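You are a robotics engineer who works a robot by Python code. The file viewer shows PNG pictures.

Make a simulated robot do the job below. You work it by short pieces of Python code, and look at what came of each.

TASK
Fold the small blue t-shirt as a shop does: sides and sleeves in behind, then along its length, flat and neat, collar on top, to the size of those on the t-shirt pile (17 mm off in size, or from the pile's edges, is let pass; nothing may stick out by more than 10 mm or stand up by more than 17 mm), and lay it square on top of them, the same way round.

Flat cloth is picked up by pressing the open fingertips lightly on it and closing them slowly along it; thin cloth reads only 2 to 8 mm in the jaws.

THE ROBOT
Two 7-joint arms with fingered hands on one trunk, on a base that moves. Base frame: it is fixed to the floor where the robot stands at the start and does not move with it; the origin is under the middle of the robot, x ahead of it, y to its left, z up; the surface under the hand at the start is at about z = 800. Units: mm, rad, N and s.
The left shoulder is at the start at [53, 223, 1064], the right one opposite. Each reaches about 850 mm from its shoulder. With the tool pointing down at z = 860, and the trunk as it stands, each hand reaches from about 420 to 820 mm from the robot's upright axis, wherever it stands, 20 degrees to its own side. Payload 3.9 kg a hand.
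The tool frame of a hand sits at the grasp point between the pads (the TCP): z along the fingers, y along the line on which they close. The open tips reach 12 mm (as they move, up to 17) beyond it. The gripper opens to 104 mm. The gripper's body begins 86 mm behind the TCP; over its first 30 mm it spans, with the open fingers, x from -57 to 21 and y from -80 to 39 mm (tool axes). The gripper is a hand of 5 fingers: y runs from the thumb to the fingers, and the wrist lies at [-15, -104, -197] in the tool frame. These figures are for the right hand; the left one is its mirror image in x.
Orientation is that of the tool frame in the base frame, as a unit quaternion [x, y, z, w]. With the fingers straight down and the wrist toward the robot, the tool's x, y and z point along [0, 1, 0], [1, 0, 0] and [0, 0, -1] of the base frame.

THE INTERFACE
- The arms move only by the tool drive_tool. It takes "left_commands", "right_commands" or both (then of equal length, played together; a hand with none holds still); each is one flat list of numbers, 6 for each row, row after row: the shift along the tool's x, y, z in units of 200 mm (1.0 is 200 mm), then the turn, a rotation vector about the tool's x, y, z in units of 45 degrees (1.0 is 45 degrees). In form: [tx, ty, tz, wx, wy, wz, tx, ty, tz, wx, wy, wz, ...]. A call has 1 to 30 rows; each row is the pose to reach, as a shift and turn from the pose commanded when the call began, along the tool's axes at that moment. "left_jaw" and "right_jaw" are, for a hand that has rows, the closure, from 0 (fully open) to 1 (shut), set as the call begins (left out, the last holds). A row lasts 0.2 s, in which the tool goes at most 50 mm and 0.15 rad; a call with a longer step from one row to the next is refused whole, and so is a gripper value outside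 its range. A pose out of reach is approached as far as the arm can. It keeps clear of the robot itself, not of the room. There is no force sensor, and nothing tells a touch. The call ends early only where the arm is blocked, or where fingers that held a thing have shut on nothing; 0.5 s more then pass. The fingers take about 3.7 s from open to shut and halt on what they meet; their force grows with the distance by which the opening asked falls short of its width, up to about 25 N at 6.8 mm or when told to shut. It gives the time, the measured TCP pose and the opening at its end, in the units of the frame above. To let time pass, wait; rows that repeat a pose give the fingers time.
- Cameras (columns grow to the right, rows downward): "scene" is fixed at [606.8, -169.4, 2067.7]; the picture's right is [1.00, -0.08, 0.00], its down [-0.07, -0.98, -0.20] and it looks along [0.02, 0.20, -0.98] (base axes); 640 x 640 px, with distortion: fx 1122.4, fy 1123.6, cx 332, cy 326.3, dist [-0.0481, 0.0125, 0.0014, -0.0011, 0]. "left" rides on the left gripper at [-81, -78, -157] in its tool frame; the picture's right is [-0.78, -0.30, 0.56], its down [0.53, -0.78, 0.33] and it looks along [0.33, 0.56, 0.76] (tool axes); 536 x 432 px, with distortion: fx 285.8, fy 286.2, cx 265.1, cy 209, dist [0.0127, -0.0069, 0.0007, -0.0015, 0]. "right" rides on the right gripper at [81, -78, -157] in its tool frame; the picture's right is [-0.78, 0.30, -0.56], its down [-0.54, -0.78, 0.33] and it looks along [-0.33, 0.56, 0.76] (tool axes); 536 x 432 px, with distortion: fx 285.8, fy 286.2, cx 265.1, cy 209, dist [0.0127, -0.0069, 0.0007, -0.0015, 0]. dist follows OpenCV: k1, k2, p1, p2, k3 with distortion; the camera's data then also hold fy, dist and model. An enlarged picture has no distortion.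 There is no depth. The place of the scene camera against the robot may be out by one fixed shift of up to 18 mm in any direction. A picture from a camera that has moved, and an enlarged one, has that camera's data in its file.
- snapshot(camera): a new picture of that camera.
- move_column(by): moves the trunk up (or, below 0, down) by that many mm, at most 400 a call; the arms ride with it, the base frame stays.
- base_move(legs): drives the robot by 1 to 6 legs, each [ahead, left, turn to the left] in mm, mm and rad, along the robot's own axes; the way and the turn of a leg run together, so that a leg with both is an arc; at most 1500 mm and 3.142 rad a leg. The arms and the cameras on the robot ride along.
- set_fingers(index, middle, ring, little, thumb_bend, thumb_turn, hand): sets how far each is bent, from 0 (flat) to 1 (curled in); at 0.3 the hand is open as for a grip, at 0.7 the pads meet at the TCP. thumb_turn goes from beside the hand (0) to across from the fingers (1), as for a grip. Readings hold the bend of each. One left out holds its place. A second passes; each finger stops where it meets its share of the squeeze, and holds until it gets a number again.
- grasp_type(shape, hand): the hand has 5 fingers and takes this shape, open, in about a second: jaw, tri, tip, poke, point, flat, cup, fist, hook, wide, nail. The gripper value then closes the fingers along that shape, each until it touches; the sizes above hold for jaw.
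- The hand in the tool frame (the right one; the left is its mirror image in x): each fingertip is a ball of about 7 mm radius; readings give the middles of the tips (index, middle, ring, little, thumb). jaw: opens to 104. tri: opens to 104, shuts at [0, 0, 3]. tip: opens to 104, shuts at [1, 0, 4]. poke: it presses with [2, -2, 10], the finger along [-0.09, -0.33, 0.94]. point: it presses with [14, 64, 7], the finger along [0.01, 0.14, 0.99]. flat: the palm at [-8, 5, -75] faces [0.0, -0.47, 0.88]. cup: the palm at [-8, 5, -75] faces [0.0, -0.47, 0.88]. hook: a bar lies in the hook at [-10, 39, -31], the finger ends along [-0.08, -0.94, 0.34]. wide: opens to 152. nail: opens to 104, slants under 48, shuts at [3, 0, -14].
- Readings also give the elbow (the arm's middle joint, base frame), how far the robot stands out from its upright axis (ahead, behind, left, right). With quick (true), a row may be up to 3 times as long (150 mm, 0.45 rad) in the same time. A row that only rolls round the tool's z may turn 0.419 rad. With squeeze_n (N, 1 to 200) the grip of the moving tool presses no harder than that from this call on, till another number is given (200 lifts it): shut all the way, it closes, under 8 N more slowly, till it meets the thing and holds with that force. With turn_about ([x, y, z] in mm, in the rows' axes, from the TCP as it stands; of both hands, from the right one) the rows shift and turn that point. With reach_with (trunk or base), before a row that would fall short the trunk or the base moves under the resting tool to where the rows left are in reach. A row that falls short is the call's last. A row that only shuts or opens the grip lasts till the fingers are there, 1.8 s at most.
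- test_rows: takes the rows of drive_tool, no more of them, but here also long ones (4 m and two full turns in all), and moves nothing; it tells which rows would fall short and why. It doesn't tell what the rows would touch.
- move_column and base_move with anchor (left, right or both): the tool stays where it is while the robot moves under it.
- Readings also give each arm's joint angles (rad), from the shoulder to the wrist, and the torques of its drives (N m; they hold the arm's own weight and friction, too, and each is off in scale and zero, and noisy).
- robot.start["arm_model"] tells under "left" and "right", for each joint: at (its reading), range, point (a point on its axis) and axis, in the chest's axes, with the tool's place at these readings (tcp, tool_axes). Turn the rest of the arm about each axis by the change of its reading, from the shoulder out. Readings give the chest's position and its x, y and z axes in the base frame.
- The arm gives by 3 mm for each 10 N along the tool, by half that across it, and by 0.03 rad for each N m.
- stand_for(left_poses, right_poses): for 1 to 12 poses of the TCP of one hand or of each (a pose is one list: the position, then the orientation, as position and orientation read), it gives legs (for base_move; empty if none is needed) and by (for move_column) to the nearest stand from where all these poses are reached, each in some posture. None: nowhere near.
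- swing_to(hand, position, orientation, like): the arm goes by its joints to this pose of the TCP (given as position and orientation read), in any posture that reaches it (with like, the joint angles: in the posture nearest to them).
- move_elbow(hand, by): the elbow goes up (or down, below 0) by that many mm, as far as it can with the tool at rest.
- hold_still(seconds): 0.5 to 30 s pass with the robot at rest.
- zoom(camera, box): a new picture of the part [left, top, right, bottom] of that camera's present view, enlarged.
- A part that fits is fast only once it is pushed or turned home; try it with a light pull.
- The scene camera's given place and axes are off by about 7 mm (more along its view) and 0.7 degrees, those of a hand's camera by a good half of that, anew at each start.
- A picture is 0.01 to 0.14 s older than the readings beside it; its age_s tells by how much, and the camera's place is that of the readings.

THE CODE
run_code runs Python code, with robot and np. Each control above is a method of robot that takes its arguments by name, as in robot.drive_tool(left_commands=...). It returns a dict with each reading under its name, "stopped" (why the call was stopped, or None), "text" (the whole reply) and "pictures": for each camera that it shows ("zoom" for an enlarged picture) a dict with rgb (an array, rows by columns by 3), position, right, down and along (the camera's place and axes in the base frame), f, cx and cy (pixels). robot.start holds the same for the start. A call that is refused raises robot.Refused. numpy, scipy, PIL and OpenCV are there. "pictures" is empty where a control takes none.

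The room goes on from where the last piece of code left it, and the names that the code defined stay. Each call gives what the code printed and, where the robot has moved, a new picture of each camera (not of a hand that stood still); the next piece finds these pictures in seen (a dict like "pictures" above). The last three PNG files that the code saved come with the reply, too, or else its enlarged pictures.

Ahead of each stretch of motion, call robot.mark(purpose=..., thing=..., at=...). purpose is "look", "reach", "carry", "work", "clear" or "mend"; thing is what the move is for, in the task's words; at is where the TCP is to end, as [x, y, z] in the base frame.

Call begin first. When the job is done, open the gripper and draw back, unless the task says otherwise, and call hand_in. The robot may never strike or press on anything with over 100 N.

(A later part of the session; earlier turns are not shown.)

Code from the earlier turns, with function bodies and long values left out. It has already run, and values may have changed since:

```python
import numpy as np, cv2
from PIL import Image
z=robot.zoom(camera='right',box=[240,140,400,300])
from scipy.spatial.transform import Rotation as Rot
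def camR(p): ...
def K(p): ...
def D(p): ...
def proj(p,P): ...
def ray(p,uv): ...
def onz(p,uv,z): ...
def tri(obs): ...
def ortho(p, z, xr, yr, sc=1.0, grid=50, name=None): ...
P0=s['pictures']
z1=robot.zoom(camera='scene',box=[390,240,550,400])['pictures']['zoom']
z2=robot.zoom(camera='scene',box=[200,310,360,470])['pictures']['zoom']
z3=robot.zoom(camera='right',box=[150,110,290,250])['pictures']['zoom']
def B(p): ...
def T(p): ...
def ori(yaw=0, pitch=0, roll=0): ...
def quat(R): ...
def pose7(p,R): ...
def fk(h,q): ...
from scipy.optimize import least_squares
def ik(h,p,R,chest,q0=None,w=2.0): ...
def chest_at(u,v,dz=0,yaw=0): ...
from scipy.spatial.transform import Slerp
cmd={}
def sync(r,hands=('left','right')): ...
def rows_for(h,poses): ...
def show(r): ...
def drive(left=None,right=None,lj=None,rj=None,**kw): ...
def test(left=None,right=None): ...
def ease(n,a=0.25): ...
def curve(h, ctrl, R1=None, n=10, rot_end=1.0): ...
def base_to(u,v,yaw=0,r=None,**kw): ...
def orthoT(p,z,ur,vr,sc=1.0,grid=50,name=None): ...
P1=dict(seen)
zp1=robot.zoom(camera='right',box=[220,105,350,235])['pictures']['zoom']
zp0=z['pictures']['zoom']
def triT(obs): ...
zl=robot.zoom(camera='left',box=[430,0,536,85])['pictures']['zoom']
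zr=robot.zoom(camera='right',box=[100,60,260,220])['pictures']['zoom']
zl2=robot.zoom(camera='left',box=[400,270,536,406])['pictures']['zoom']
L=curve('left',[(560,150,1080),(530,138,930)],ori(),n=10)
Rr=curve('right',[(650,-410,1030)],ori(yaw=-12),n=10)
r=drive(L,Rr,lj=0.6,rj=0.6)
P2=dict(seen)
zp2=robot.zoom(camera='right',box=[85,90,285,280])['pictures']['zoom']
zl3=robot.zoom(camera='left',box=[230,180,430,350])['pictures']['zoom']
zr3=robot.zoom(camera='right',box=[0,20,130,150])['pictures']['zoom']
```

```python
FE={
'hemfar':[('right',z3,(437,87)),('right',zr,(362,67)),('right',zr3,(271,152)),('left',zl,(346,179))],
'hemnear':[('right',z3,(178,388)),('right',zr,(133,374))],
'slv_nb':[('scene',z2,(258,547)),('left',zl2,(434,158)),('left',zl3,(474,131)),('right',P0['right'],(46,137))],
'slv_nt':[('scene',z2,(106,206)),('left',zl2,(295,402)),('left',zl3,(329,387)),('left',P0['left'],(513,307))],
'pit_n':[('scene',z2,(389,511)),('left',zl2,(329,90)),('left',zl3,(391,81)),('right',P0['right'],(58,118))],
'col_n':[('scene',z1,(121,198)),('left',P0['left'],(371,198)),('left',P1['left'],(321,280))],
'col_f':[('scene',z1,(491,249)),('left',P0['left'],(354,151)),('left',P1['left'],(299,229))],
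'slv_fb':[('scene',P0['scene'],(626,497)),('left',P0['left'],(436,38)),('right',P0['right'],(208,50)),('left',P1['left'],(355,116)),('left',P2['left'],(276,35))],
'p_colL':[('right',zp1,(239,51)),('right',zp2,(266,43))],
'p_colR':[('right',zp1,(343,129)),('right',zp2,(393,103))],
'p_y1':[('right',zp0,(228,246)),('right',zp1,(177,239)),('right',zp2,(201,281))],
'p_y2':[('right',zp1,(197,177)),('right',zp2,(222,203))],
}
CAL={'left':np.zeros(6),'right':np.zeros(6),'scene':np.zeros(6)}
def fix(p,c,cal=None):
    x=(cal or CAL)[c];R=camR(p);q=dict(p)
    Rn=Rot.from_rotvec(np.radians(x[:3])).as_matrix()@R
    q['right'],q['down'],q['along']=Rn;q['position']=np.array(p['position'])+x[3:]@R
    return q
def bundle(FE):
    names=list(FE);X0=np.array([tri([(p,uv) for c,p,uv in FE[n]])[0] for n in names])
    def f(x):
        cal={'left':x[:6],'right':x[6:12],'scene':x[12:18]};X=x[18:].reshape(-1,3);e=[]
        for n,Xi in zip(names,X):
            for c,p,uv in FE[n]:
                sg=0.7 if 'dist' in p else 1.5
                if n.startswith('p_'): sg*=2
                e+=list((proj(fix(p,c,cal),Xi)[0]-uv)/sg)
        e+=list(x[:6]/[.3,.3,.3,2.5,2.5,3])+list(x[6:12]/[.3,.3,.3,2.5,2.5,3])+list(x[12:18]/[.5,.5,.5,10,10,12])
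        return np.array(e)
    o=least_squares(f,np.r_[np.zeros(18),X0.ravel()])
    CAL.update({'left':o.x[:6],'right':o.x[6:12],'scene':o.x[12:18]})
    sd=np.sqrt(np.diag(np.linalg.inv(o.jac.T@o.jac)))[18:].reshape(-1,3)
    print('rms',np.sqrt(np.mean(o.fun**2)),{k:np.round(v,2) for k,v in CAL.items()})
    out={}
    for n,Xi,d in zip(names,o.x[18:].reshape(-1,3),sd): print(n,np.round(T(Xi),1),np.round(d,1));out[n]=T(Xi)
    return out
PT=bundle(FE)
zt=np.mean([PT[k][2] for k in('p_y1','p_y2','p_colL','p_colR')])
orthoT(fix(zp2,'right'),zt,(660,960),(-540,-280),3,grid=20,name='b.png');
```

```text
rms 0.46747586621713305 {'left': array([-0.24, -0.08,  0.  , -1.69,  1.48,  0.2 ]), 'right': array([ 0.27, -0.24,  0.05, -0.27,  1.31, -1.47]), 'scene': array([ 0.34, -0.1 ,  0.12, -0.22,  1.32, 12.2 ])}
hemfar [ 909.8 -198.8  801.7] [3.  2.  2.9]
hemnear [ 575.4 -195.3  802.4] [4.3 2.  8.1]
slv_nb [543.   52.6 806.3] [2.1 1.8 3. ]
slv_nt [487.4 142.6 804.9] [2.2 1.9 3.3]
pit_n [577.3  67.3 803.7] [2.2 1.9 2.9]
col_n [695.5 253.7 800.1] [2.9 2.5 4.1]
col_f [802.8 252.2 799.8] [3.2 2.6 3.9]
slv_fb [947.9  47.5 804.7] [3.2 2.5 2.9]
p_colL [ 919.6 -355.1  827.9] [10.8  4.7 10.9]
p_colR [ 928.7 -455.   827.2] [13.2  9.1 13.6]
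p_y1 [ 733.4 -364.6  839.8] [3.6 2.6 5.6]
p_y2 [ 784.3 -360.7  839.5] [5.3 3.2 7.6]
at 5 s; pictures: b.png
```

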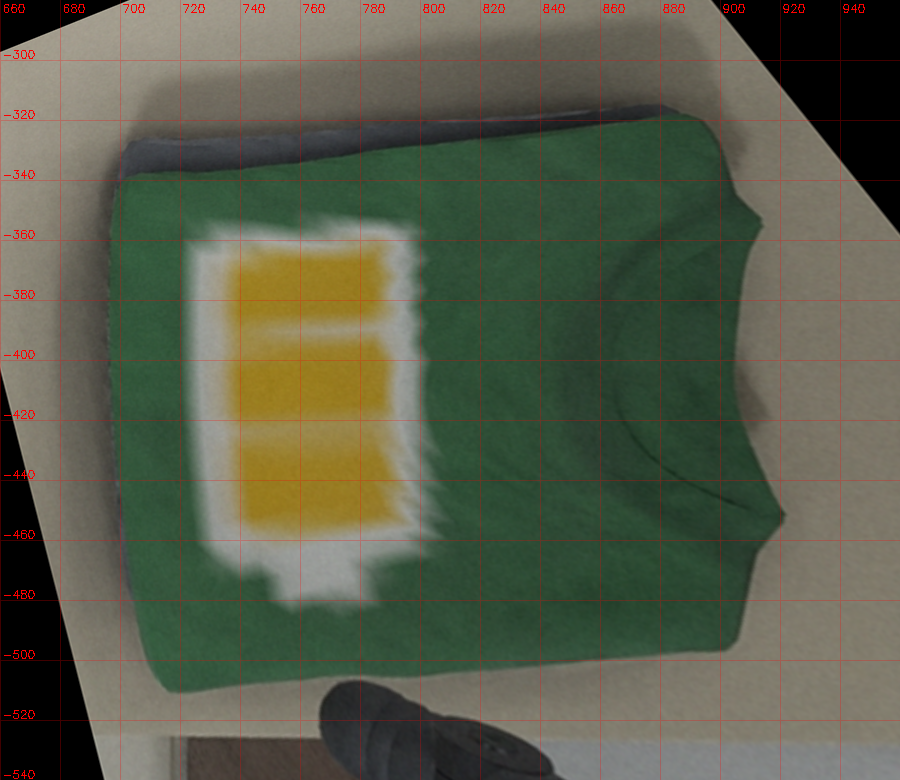

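```python
L=curve('left',[(515,131,900),(513,130,823)],ori(),n=13)
Rr=curve('right',[(610,-260,990),(593,-175,930),(593,-175,823)],ori(),n=13)
test(L,Rr)
robot.mark(purpose='reach',thing='near sleeve and hem corner of the blue t-shirt',at=[float(a) for a in Rr[-1][0]])
r=drive(L,Rr)
print(r['left_joint torques'],r['right_joint torques'])
P3=dict(seen)
za=robot.zoom(camera='left',box=[200,170,400,370])['pictures']['zoom']
zb=robot.zoom(camera='right',box=[136,170,336,370])['pictures']['zoom']
```

```text
every row is in reach
left fingertips at the last pose, as now bent (base frame): [[554.0, 15.0, 820.0], [558.0, 32.0, 820.0], [561.0, 47.0, 824.0], [566.0, 63.0, 836.0], [501.0, 32.0, 821.0]]
right fingertips at the last pose, as now bent (base frame): [[575.0, -288.0, 820.0], [571.0, -305.0, 820.0], [568.0, -321.0, 824.0], [568.0, -337.0, 836.0], [518.0, -283.0, 821.0]]
t 7.9 stopped None
  left T [512.9 131.2 823.9] off cmd [-0.1  1.2  0.9] rot off [ 0.1 -0.1  0. ] w 41.8 q [1.555, 0.799, -1.538, 2.217, 0.787, -1.478, 1.447]
  right T [ 591.8 -174.6  823.9] off cmd [-1.2  0.4  0.9] rot off [-0.  -0.2 -0.1] w 43.0 q [1.712, 0.819, -1.696, 1.943, -2.246, 1.211, -1.866]
[14.46, -0.27, 5.15, 0.74, -0.94, 0.13, 0.05] [12.81, -0.35, 7.48, 0.39, -0.73, -0.21, 0.14]
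at 8 s; pictures: scene, right, left, 022_zoom.png, 023_zoom.png
```

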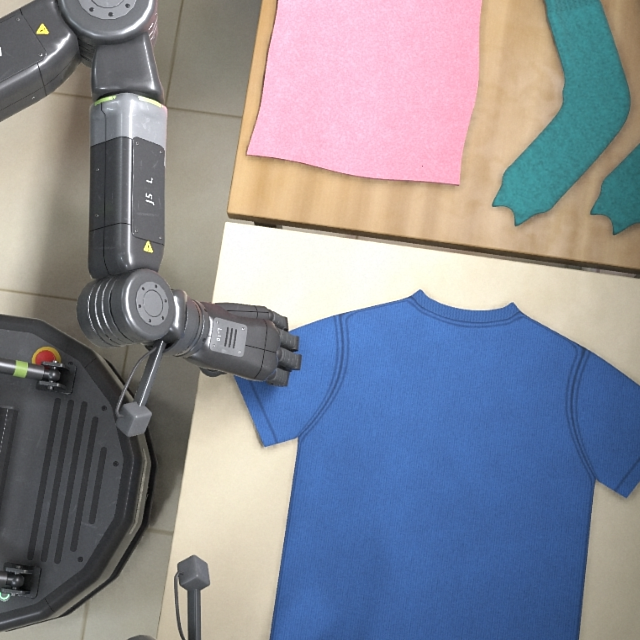

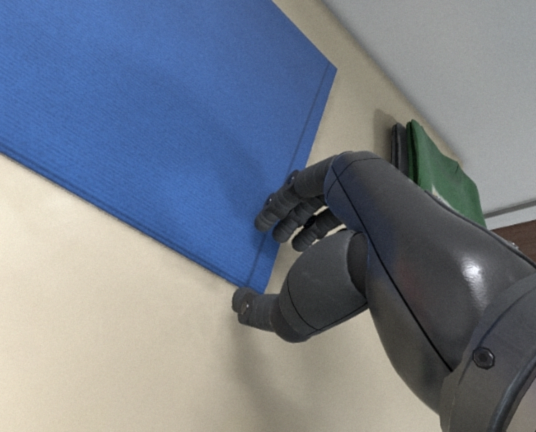

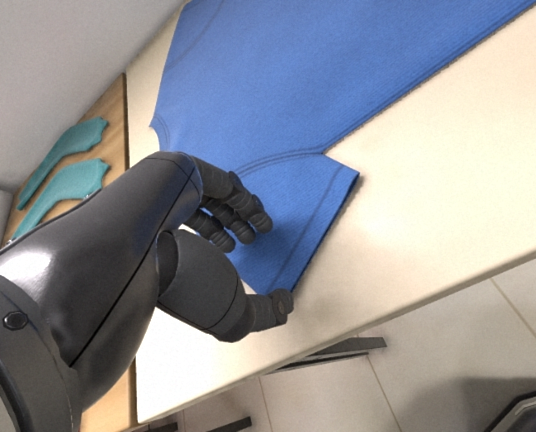

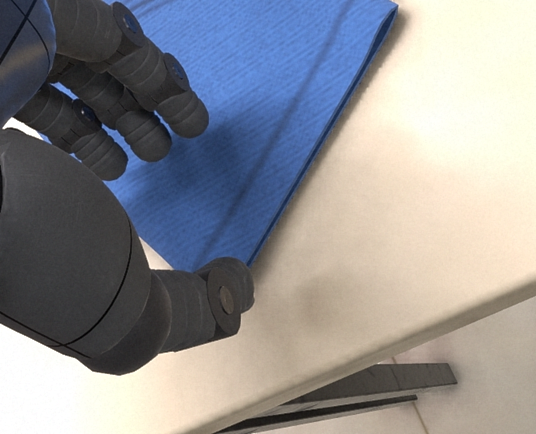

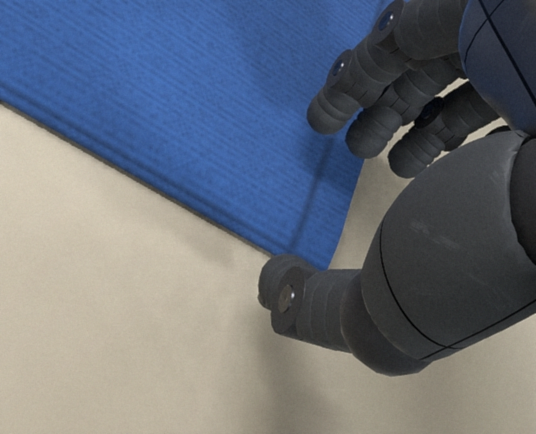

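```python
zc=robot.zoom(camera='left',box=[295,125,385,215])['pictures']['zoom']
zd=robot.zoom(camera='right',box=[310,45,500,235])['pictures']['zoom']
def tips(r,h):
    Rm=Rot.from_quat(r[h+'_orientation']).as_matrix()
    return np.array(r[h+'_position'])+np.array(r[h+'_fingertips'])@Rm.T
print(proj(fix(za,'left'),tips(r,'left')),proj(fix(zb,'right'),tips(r,'right')))
print(T(onz(fix(zb,'right'),[(2,101),(140,180),(268,252),(327,266),(345,205),(361,160)],803)))
print(T(onz(fix(za,'left'),[(248,265),(300,180),(390,20),(175,268),(142,240)],804)))
```

```text
[[193.10016268 119.23791367]
 [155.8525948  144.29600881]
 [113.16492306 162.54770706]
 [ 53.24860441 175.31456971]
 [234.28766615 289.81825236]] [[329.37478467 110.44133431]
 [366.7494838  135.4121911 ]
 [407.5464886  157.44248005]
 [466.61637539 162.40641119]
 [286.96788721 278.5591444 ]]
[[ 574.91127747  -84.96133833  803.        ]
 [ 574.24305498 -127.55682398  803.        ]
 [ 573.87280655 -173.92472822  803.        ]
 [ 579.38213742 -195.90379645  803.        ]
 [ 602.05657522 -195.37324767  803.        ]
 [ 621.24403342 -196.04090266  803.        ]]
[[494.43951849 132.55680443 804.        ]
 [510.1478752  105.67595476 804.        ]
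 [541.2066317   57.13068687 804.        ]
 [505.41164053 158.20780262 804.        ]
 [520.49590983 167.88868554 804.        ]]
at 8 s; pictures: 025_zoom.png, 026_zoom.png
```

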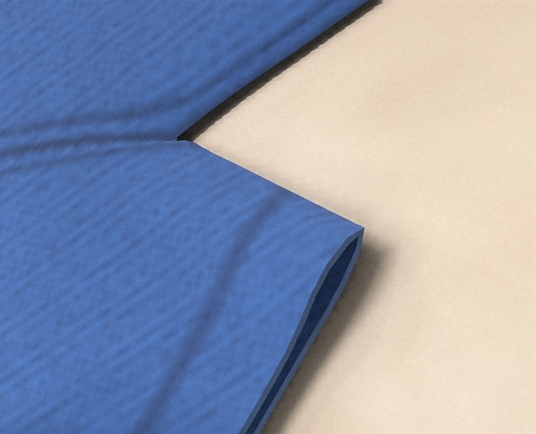

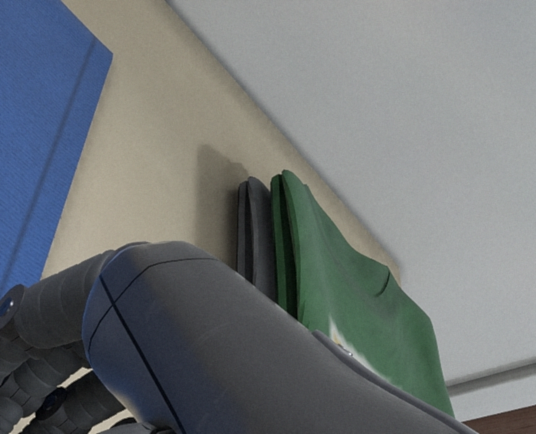

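```python
FE['slv_nb'].append(('left',zc,(363,229)))
FE['pit_n'].append(('left',zc,(190,141)))
FE['hemfar'].append(('right',zd,(113,54)))
FE['p_colR'].append(('right',zd,(387,266)))
PT=bundle(FE)
def line(h,p,n,R=None): return curve(h,[p],R,n)
robot.mark(purpose='reach',thing='near sleeve and hem corner of the blue t-shirt',at=[float(a) for a in B((592,-174,811))])
r=drive(line('left',(513,129,811),4),line('right',(592,-174,811),4))
print(r['left_joint torques'],r['right_joint torques'])
print(r['left_fingertips'],r['right_fingertips'])
za=robot.zoom(camera='left',box=[200,170,400,370])['pictures']['zoom']
zb=robot.zoom(camera='right',box=[136,170,336,370])['pictures']['zoom']
```

```text
rms 0.5379844815647384 {'left': array([-0.26, -0.15, -0.03, -1.46,  1.63,  0.07]), 'right': array([ 0.41, -0.38,  0.26, -1.08,  0.03, -1.81]), 'scene': array([ 0.35, -0.05,  0.06,  0.64,  1.77, 12.14])}
hemfar [ 908.5 -199.4  802. ] [2.4 1.9 2.4]
hemnear [ 574.9 -195.9  803.2] [4.2 2.  8. ]
slv_nb [542.6  52.2 805.8] [2.  1.6 2.5]
slv_nt [487.  142.  805.1] [2.1 1.7 3. ]
pit_n [577.   66.6 801.4] [2.  1.7 2.4]
col_n [695.3 253.  799.6] [2.7 2.1 3.9]
col_f [802.6 251.4 799.3] [2.9 2.2 3.7]
slv_fb [947.5  46.5 804.3] [2.9 2.3 2.7]
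p_colL [ 918.1 -355.   828.9] [10.6  4.7 10.7]
p_colR [ 926.5 -454.4  828.9] [3.6 3.5 3.5]
p_y1 [ 732.8 -364.5  841.1] [3.5 2.6 5.5]
p_y2 [ 783.7 -360.7  840.2] [5.2 3.2 7.6]
t 9.6 stopped None
  left T [513.  130.2 813.5] off cmd [-0.   1.2  2.5] rot off [-0.1 -0.1  0. ] w 41.5 q [1.529, 0.796, -1.55, 2.21, 0.752, -1.466, 1.456]
  right T [ 591.4 -173.7  813.4] off cmd [-0.6  0.3  2.4] rot off [-0.1 -0.2  0. ] w 42.5 q [1.689, 0.815, -1.705, 1.937, -2.274, 1.199, -1.852]
[12.85, 0.32, 3.92, 0.98, -0.44, 0.19, 0.04] [11.74, 1.01, 6.17, 0.69, -0.46, -0.21, 0.2]
[[-5.7, 27.6, 3.7], [10.9, 27.9, 4.3], [26.5, 28.4, -0.2], [43.0, 29.5, -12.3], [0.1, -28.8, 3.3]] [[5.7, 28.3, 3.7], [-10.7, 28.2, 3.5], [-27.0, 27.9, 0.3], [-42.7, 31.6, -11.9], [0.5, -28.4, 2.6]]
at 10 s; pictures: scene, right, left, 028_zoom.png, 029_zoom.png
```

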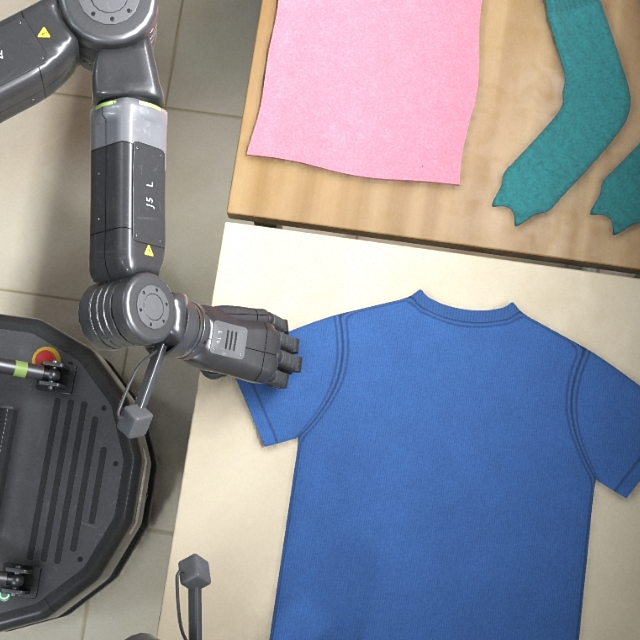

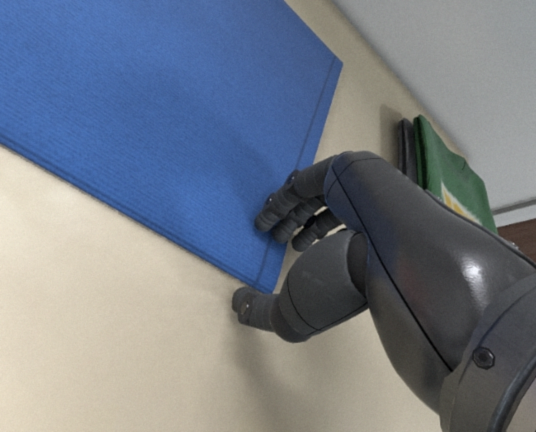

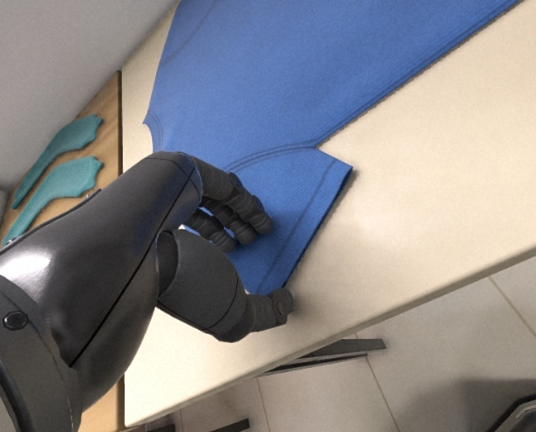

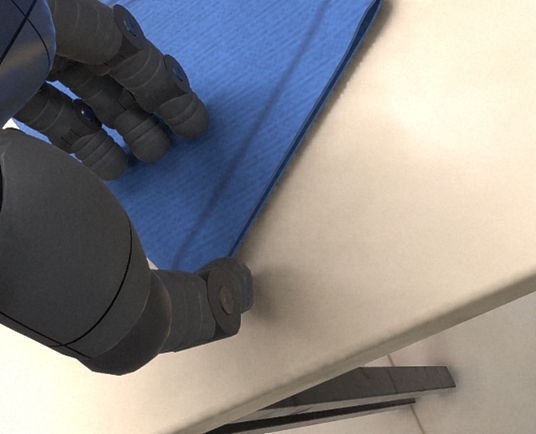

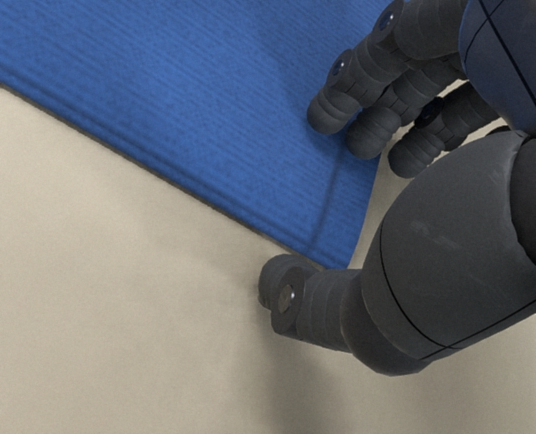

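```python
print({h:np.round(T(cmd[h][0]),1) for h in cmd})
def lin(h,d,n,hold=0):
    p0,R=cmd[h];return [(p0+B(d)*min(1,(i+1)/n),R) for i in range(n+hold)]
robot.mark(purpose='reach',thing='near sleeve and hem corner of the blue t-shirt',at=[float(a) for a in B((610,-174,810))])
r=drive(lin('left',(18,0,-1),6,3),lin('right',(18,0,-1),6,3),lj=1,rj=1)
print(r['left_fingertips'],r['right_fingertips'])
za=robot.zoom(camera='left',box=[200,170,400,370])['pictures']['zoom']
zb=robot.zoom(camera='right',box=[136,170,336,370])['pictures']['zoom']
```

```text
{'left': array([513., 129., 811.]), 'right': array([ 592., -174.,  811.])}
t 11.9 stopped None
  left T [531.9 129.7 813.7] off cmd [0.9 0.7 3.7] rot off [-0.1 -0.1  0. ] w 0.0 q [1.531, 0.778, -1.539, 2.142, 0.764, -1.435, 1.414]
  right T [ 610.6 -174.2  813.7] off cmd [ 0.6 -0.2  3.7] rot off [-0.3 -0.2  0. ] w 0.0 q [1.688, 0.787, -1.698, 1.861, -2.257, 1.169, -1.894]
[[-6.2, 4.0, 4.0], [10.5, 1.8, 5.0], [27.1, -0.4, 0.4], [41.9, 1.6, -12.2], [0.1, -10.7, 3.2]] [[6.9, 3.3, 3.5], [-11.4, 1.7, 5.0], [-26.7, -0.7, 1.1], [-42.9, 1.9, -11.8], [0.0, -10.8, 4.7]]
at 13 s; pictures: scene, right, left, 032_zoom.png, 033_zoom.png
```

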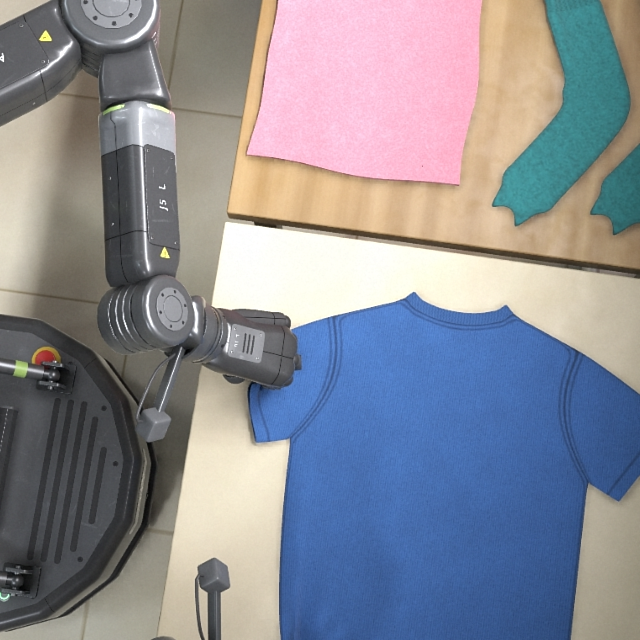

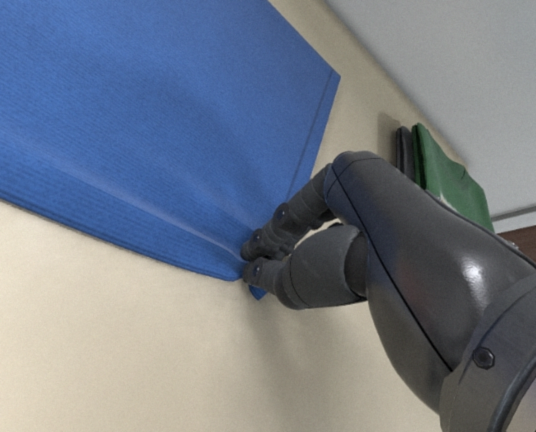

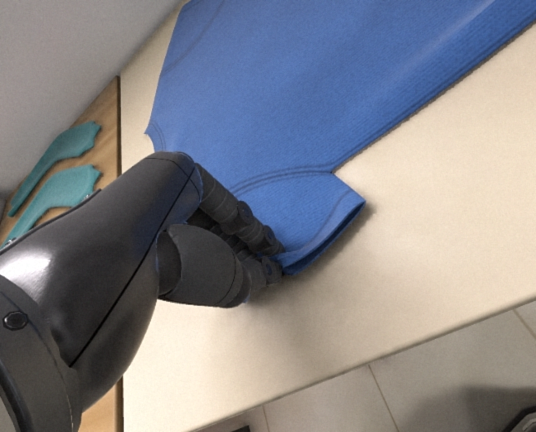

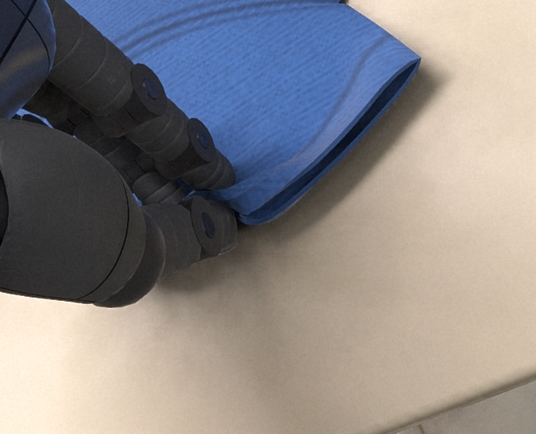

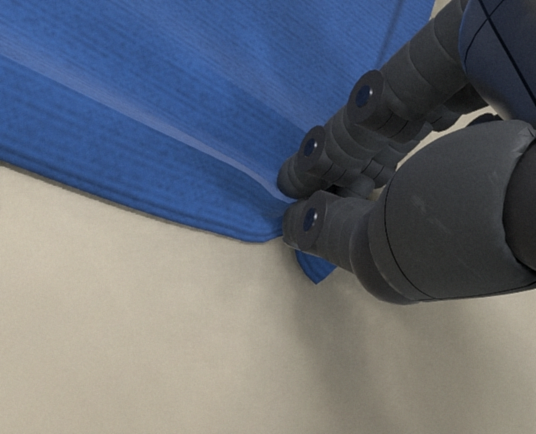

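```python
P4=dict(seen)
orthoT(fix(P4['scene'],'scene'),803,(440,1040),(-200,300),1.6,name='a.png')
zc=robot.zoom(camera='left',box=[235,215,325,305])['pictures']['zoom']
zd=robot.zoom(camera='right',box=[205,220,295,310])['pictures']['zoom']
Image.fromarray(np.hstack([zc['rgb'],zd['rgb']])).save('b.png')
orthoT(fix(P4['right'],'right'),803,(540,940),(-260,100),2,name='c.png')
print(T(tips(r,'left')),T(tips(r,'right')))
```

```text
[[535.86113808 123.47630387 809.71405249]
 [533.67593116 140.1767579  808.68950094]
 [531.48197974 156.78431017 813.26506483]
 [533.47421577 171.59868244 825.84939516]
 [521.16491805 129.78893851 810.4833123 ]] [[ 613.89005461 -167.26845984  810.18917955]
 [ 612.28238086 -185.57277269  808.75129359]
 [ 609.85205136 -200.85594794  812.69819779]
 [ 612.37916731 -217.00880932  825.67158418]
 [ 599.790256   -174.16192851  808.94991808]]
at 13 s; pictures: a.png, b.png, c.png
```

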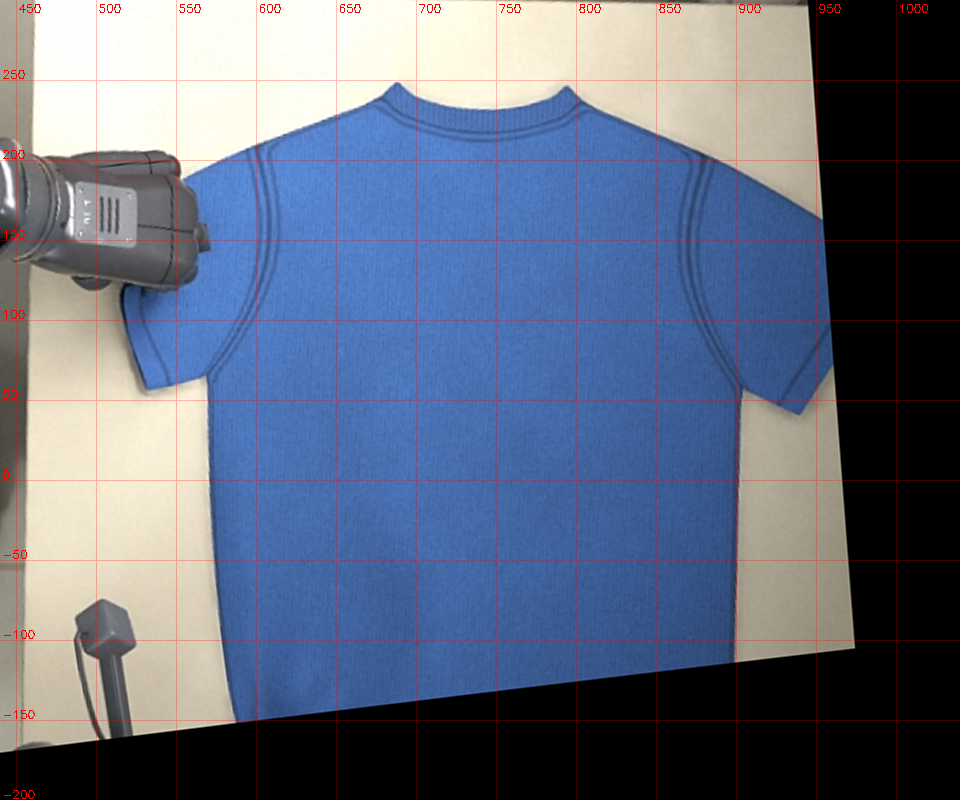

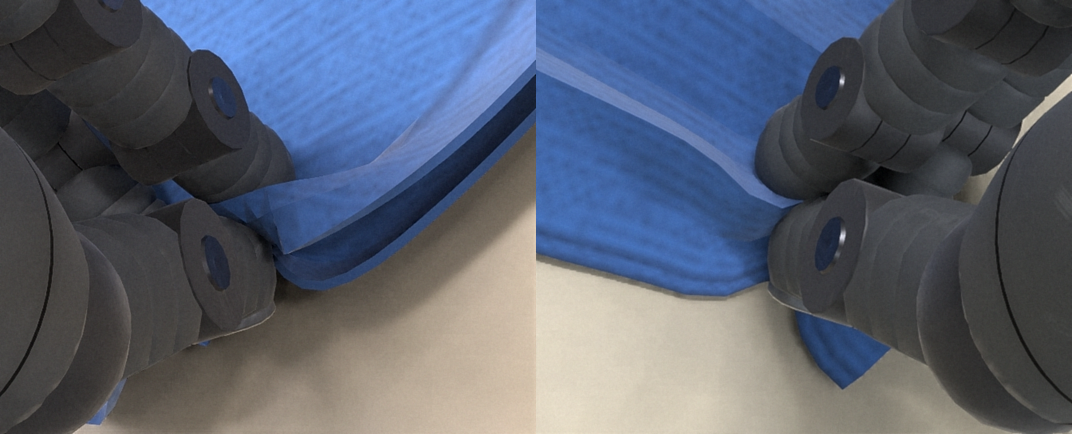

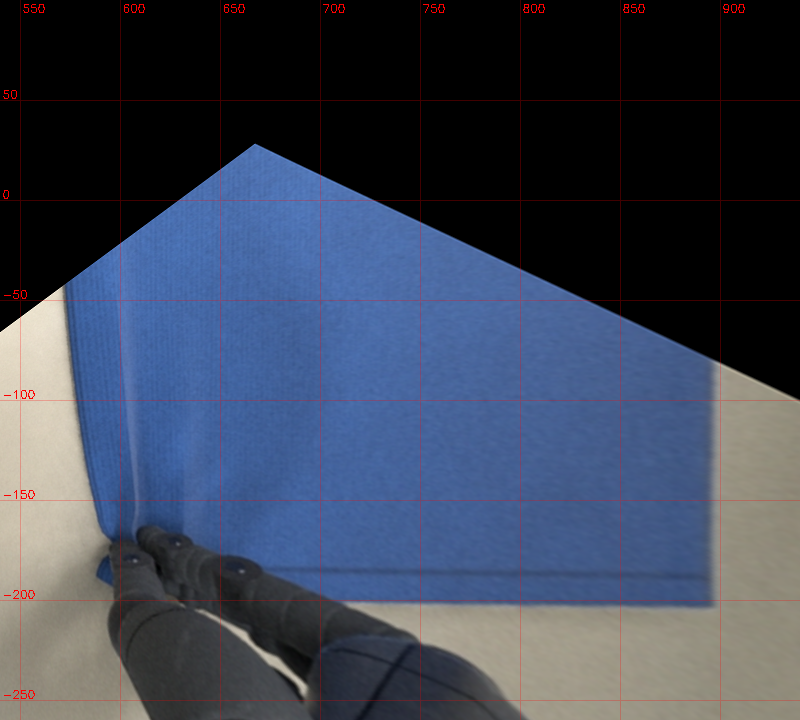

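```python
def arc(h,uf,r1,hz,z1,ph0,ph1,n,start,dv=0,R1=None,sg=1):
    # elliptical arc of the TCP over the fold line at u=uf; start = TCP (table frame) at the grasp
    out=[];Ra=cmd[h][1];sl=Slerp([0,1],Rot.from_matrix([Ra,Ra if R1 is None else R1]))
    r0=abs(uf-start[0])
    for e in ease(n):
        ph=np.radians(ph0+(ph1-ph0)*e);k=ph/np.pi
        rr=r0+(r1-r0)*k
        out.append((B([uf-sg*rr*np.cos(ph),start[1]+dv*k,start[2]+(z1-start[2])*k+hz*np.sin(ph)]),sl(e).as_matrix()))
    return out
SL=np.array([531,129,812.]);SR=np.array([610,-174,812.])
L=arc('left',654.5,120,108,824,0,90,12,SL,dv=-6)
Rr=arc('right',646.5,40,34,822,0,90,12,SR,dv=-1)
robot.mark(purpose='work',thing='fold the near side and sleeve of the blue t-shirt',at=[float(a) for a in L[-1][0]])
r=drive(L,Rr)
```

```text
t 16.1 stopped None
  left T [654.6 126.9 926.7] off cmd [0.1 0.9 0.7] rot off [-0.2  0.   0. ] w 0.0 q [1.749, 0.606, -1.421, 1.653, 1.044, -1.403, 1.052]
  right T [ 646.  -174.7  851.6] off cmd [-0.5 -0.2  0.6] rot off [-0.  -0.2  0. ] w 0.0 q [1.766, 0.733, -1.677, 1.726, -2.131, 1.169, -2.009]
at 16 s; pictures: scene, right, left
```

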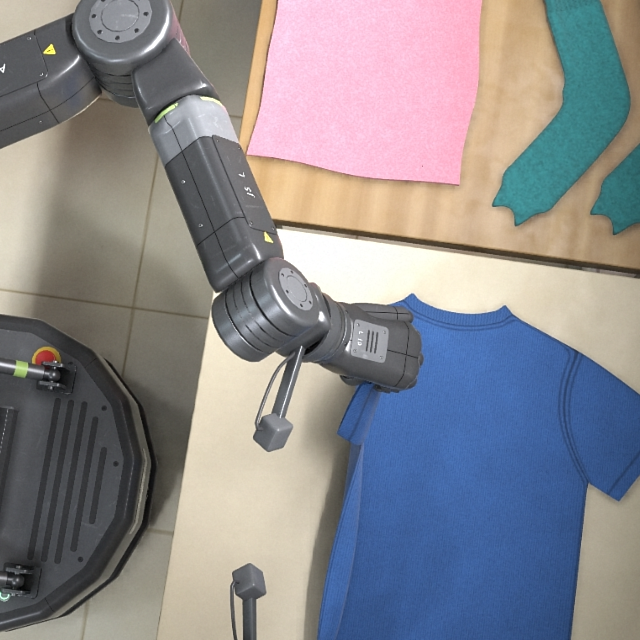

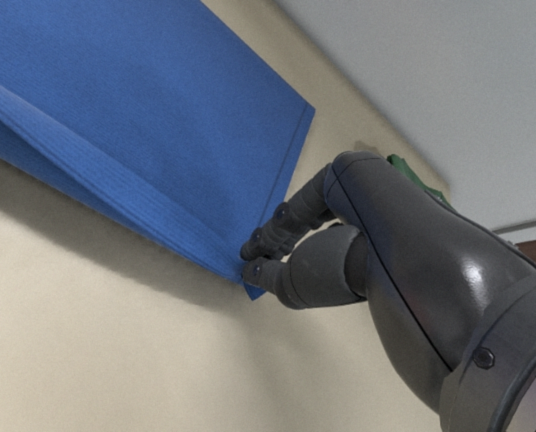

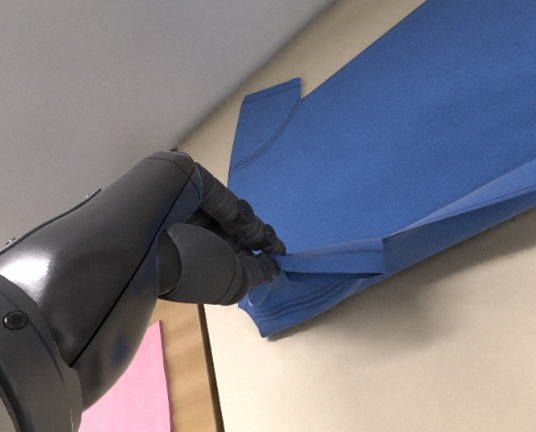

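```python
P5=dict(seen)
print('left foot',np.round(T(onz(P3['left'],[(385,340),(385,348),(300,357),(320,367)],20))))
print('right foot',np.round(T(onz(P1['right'],[(150,330),(150,335),(222,335)],20))),np.round(T(onz(P0['right'],[(162,357),(240,380)],20))))
print('base outline',np.round(T(onz(fix(P5['scene'],'scene'),[(155,470),(145,410),(100,345),(50,322),(140,545),(90,600),(30,625)],200))))
qL=np.array(r['left_joint angles']);qR=np.array(r['right_joint angles'])
for ub in (46,150,190,230):
    print('axis',ub)
    for h,p,pi,q0 in (('left',(775,123,835),-35,qL),('left',(810,123,825),-20,qL),('right',(686,-175,830),-35,qR),('right',(646,-175,850),0,qR),('left',(975,125,812),0,qL),('left',(975,125,812),10,qL)):
        q,e,m,pts=ik(h,B(p),ori(pitch=pi),chest_at(ub,0),q0)
        print('  ',h,p,pi,'err %.1f margin %.2f'%(e,m),np.round(q,2),'elbow',np.round(T(pts[3])))
za=robot.zoom(camera='left',box=[220,160,440,360])['pictures']['zoom']
zb=robot.zoom(camera='right',box=[100,150,320,340])['pictures']['zoom']
```

```text
left foot [[523. 292.  20.]
 [503. 304.  20.]
 [578. 605.  20.]
 [524. 543.  20.]]
right foot [[ 498. -488.   20.]
 [ 483. -496.   20.]
 [ 589. -779.   20.]] [[ 491. -487.   20.]
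 [ 590. -831.   20.]]
base outline [[ 327.   39.  200.]
 [ 295.  135.  200.]
 [ 203.  234.  200.]
 [ 113.  263.  200.]
 [ 321.  -84.  200.]
 [ 254. -180.  200.]
 [ 164. -231.  200.]]
axis 46
   left (775, 123, 835) -35 err 63.9 margin 0.09 [ 1.7  -0.06 -1.4   0.13  1.38 -1.41  0.2 ] elbow [ 423.  184. 1061.]
   left (810, 123, 825) -20 err 45.9 margin 0.09 [ 1.67 -0.06 -1.35  0.13  1.28 -1.17  0.21] elbow [ 422.  182. 1053.]
   right (686, -175, 830) -35 err 0.0 margin 0.19 [ 1.67  0.2  -1.45  0.54 -1.7   1.55 -2.81] elbow [ 421. -270. 1050.]
   right (646, -175, 850) 0 err 0.0 margin 0.74 [ 1.76  0.73 -1.68  1.7  -2.13  1.15 -2.03] elbow [ 354. -427. 1072.]
   left (975, 125, 812) 0 err 128.9 margin 0.09 [ 1.6  -0.05 -1.41  0.13  1.2  -0.65  0.29] elbow [ 421.  188. 1029.]
   left (975, 125, 812) 10 err 106.3 margin 0.09 [ 1.59 -0.05 -1.56  0.13  1.25 -0.5   0.37] elbow [ 420.  187. 1020.]
axis 150
   left (775, 123, 835) -35 err 0.0 margin 0.40 [ 1.63  0.18 -1.34  0.68  1.33 -1.61  0.48] elbow [ 526.  261. 1040.]
   left (810, 123, 825) -20 err 0.0 margin 0.63 [ 1.62  0.28 -1.4   0.9   1.23 -1.38  0.62] elbow [ 520.  294. 1034.]
   right (686, -175, 830) -35 err 0.0 margin 0.49 [ 1.7   0.59 -1.58  1.37 -1.61  1.52 -2.36] elbow [ 485. -388. 1059.]
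   right (646, -175, 850) 0 err 0.0 margin 0.39 [ 1.77  0.9  -1.69  2.12 -2.21  1.3  -1.8 ] elbow [ 421. -467. 1072.]
   left (975, 125, 812) 0 err 39.1 margin 0.09 [ 1.62 -0.06 -1.42  0.13  1.24 -0.79  0.27] elbow [ 525.  183. 1033.]
   left (975, 125, 812) 10 err 13.8 margin 0.09 [ 1.59 -0.07 -1.49  0.13  1.22 -0.64  0.33] elbow [ 524.  181. 1024.]
axis 190
   left (775, 123, 835) -35 err 0.0 margin 0.38 [ 1.61  0.33 -1.37  1.03  1.38 -1.63  0.68] elbow [ 555.  312. 1034.]
   left (810, 123, 825) -20 err 0.0 margin 0.60 [ 1.61  0.4  -1.43  1.18  1.23 -1.41  0.78] elbow [ 548.  334. 1033.]
   right (686, -175, 830) -35 err 0.0 margin 0.50 [ 1.72  0.68 -1.62  1.57 -1.59  1.51 -2.25] elbow [ 509. -413. 1064.]
   right (646, -175, 850) 0 err 0.0 margin 0.24 [ 1.77  0.95 -1.69  2.27 -2.24  1.36 -1.72] elbow [ 448. -477. 1071.]
   left (975, 125, 812) 0 err 5.3 margin 0.09 [ 1.62 -0.07 -1.37  0.13  1.2  -0.86  0.26] elbow [ 565.  180. 1035.]
   left (975, 125, 812) 10 err 0.0 margin 0.59 [ 1.57  0.19 -1.49  0.68  0.94 -0.79  0.72] elbow [ 563.  264. 1017.]
axis 230
   left (775, 123, 835) -35 err 0.0 margin 0.37 [ 1.61  0.45 -1.4   1.28  1.41 -1.63  0.82] elbow [ 583.  346. 1033.]
   left (810, 123, 825) -20 err 0.0 margin 0.57 [ 1.61  0.5  -1.45  1.41  1.23 -1.44  0.91] elbow [ 576.  363. 1033.]
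   right (686, -175, 830) -35 err 0.0 margin 0.51 [ 1.75  0.75 -1.64  1.75 -1.59  1.49 -2.14] elbow [ 533. -433. 1069.]
   right (646, -175, 850) 0 err 0.0 margin 0.10 [ 1.76  0.99 -1.69  2.41 -2.26  1.43 -1.64] elbow [ 478. -486. 1070.]
   left (975, 125, 812) 0 err 0.0 margin 0.63 [ 1.59  0.23 -1.46  0.78  1.04 -1.    0.66] elbow [ 602.  279. 1023.]
   left (975, 125, 812) 10 err 0.0 margin 0.75 [ 1.56  0.35 -1.52  1.03  0.81 -0.9   0.93] elbow [ 592.  315. 1015.]
at 20 s; pictures: 039_zoom.png, 040_zoom.png
```

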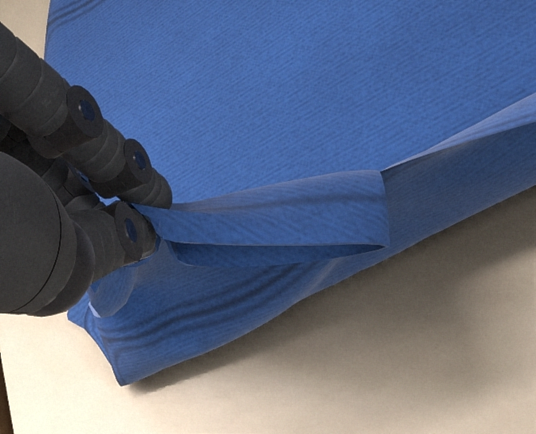

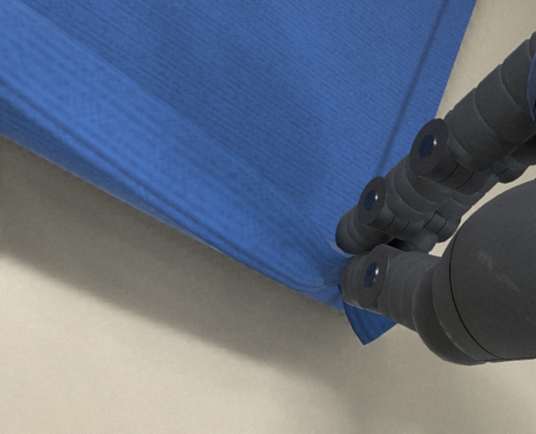

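```python
robot.mark(purpose='work',thing='fold the near side and sleeve of the blue t-shirt',at=[float(a) for a in cmd['left'][0]])
r=base_to(195,0,anchor='both')
print(r['chest position'],r['trunk travel left (down, up)'])
```

```text
t 23.4 stopped None
  left T [654.6 125.9 926.4] off cmd [0. 0. 0.] rot off [0. 0. 0.] w 0.0 q [1.773, 0.784, -1.407, 2.229, 1.086, -1.613, 1.401]
  right T [ 646.2 -175.7  851.7] off cmd [0. 0. 0.] rot off [0. 0. 0.] w 0.0 q [1.78, 0.942, -1.695, 2.304, -2.239, 1.382, -1.693]
base T [198.9  -3.    0. ] -0.1737474616426298 [500.0, 420.0, 510.0, 540.0]
[207.3, -44.7, 1069.9] [-187.0, 204.0]
at 24 s; pictures: scene
```

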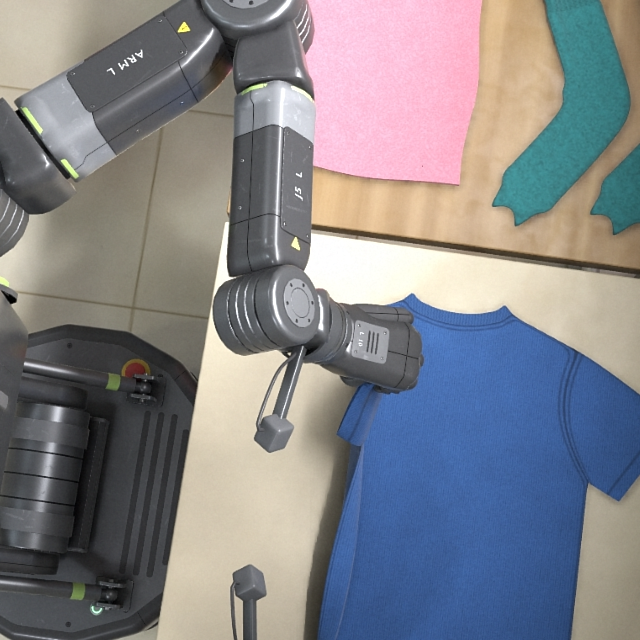

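```python
L=arc('left',654.5,123,108,830,90,180,12,SL,dv=-6,R1=ori(pitch=-38))
Rr=arc('right',646.5,40,34,828,90,180,12,SR,dv=-1,R1=ori(pitch=-38))
test(L,Rr)
robot.mark(purpose='work',thing='fold the near side and sleeve of the blue t-shirt',at=[float(a) for a in L[-1][0]])
r=drive(L,Rr)
def sc_ortho(name='a.png',z=806,ur=(540,1000),vr=(-170,290),sc=2):
    p=robot.snapshot(camera='scene')['pictures']['scene'];orthoT(fix(p,'scene'),z,ur,vr,sc,name=name);return p
sc_ortho();
```

```text
every row is in reach
left fingertips at the last pose, as now bent (base frame): [[785.0, -41.0, 824.0], [789.0, -20.0, 824.0], [791.0, -7.0, 830.0], [804.0, 6.0, 838.0], [782.0, -31.0, 830.0]]
right fingertips at the last pose, as now bent (base frame): [[638.0, -299.0, 825.0], [635.0, -315.0, 823.0], [632.0, -333.0, 828.0], [639.0, -351.0, 837.0], [629.0, -305.0, 831.0]]
t 26.7 stopped None
  left T [777.2 122.2 829.8] off cmd [-0.3 -0.8 -0.2] rot off [-0.1 -0.1  0.3] w 0.0 q [1.637, 0.347, -1.443, 1.026, 1.464, -1.621, 0.672]
  right T [ 686.1 -175.2  828.1] off cmd [-0.4 -0.2  0.1] rot off [ 0.1 -0.   0.1] w 0.0 q [1.74, 0.663, -1.644, 1.564, -1.543, 1.522, -2.243]
at 27 s; pictures: scene, right, left, a.png
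```

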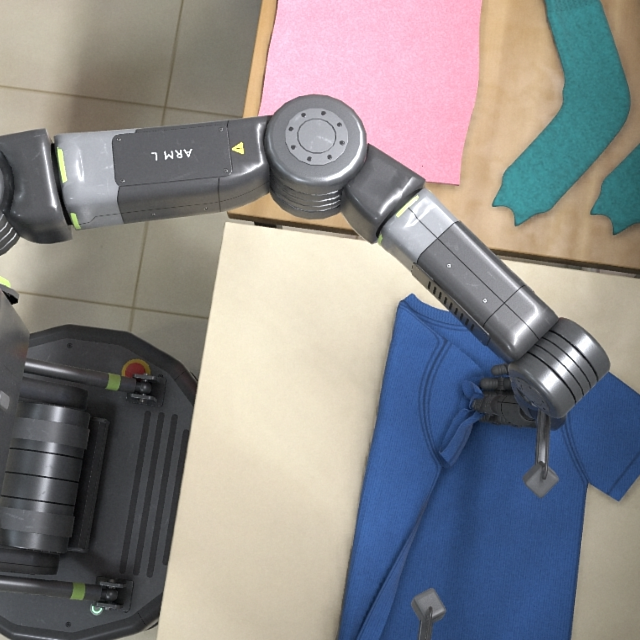

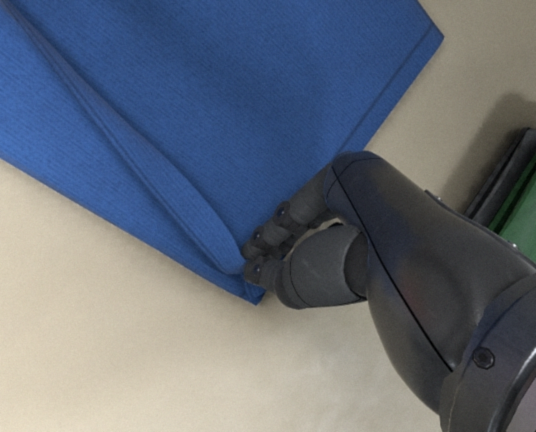

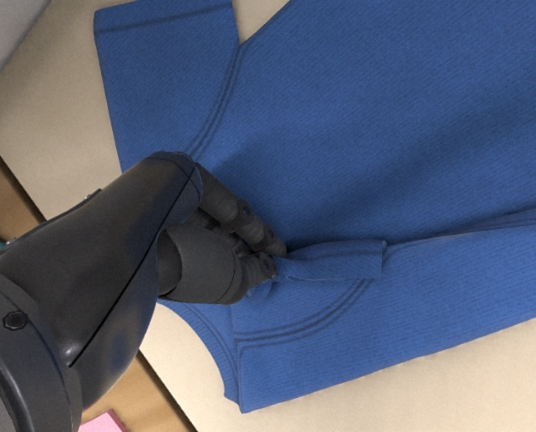

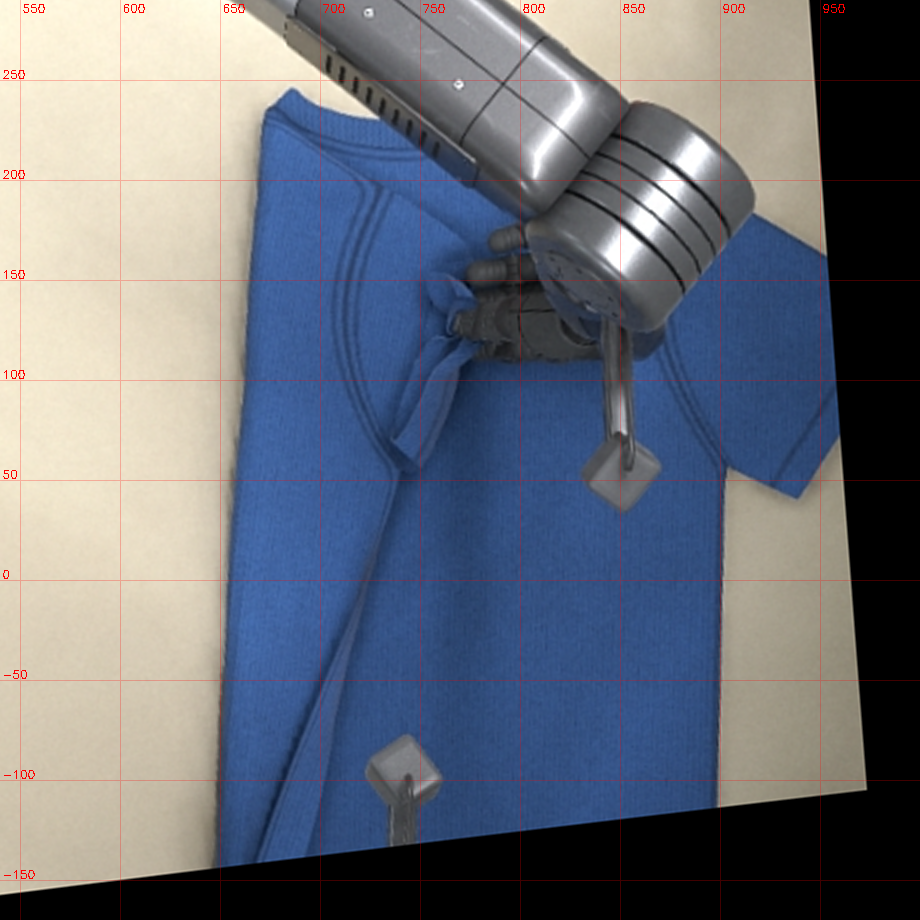

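```python
L=line('left',(754,133,826),6);Rr=line('right',(684,-175,826),6)
robot.mark(purpose='work',thing='fold the near side and sleeve of the blue t-shirt',at=[float(a) for a in L[-1][0]])
r=drive(L,Rr)
sc_ortho();
```

```text
t 28.6 stopped None
  left T [753.9 132.9 826.2] off cmd [-0.1 -0.1  0.2] rot off [-0.2 -0.   0.4] w 0.0 q [1.616, 0.438, -1.435, 1.194, 1.461, -1.627, 0.747]
  right T [ 683.8 -174.7  825.5] off cmd [-0.2  0.3 -0.5] rot off [0.1 0.1 0.2] w 0.0 q [1.735, 0.667, -1.646, 1.574, -1.548, 1.517, -2.236]
at 29 s; pictures: scene, left, a.png
```

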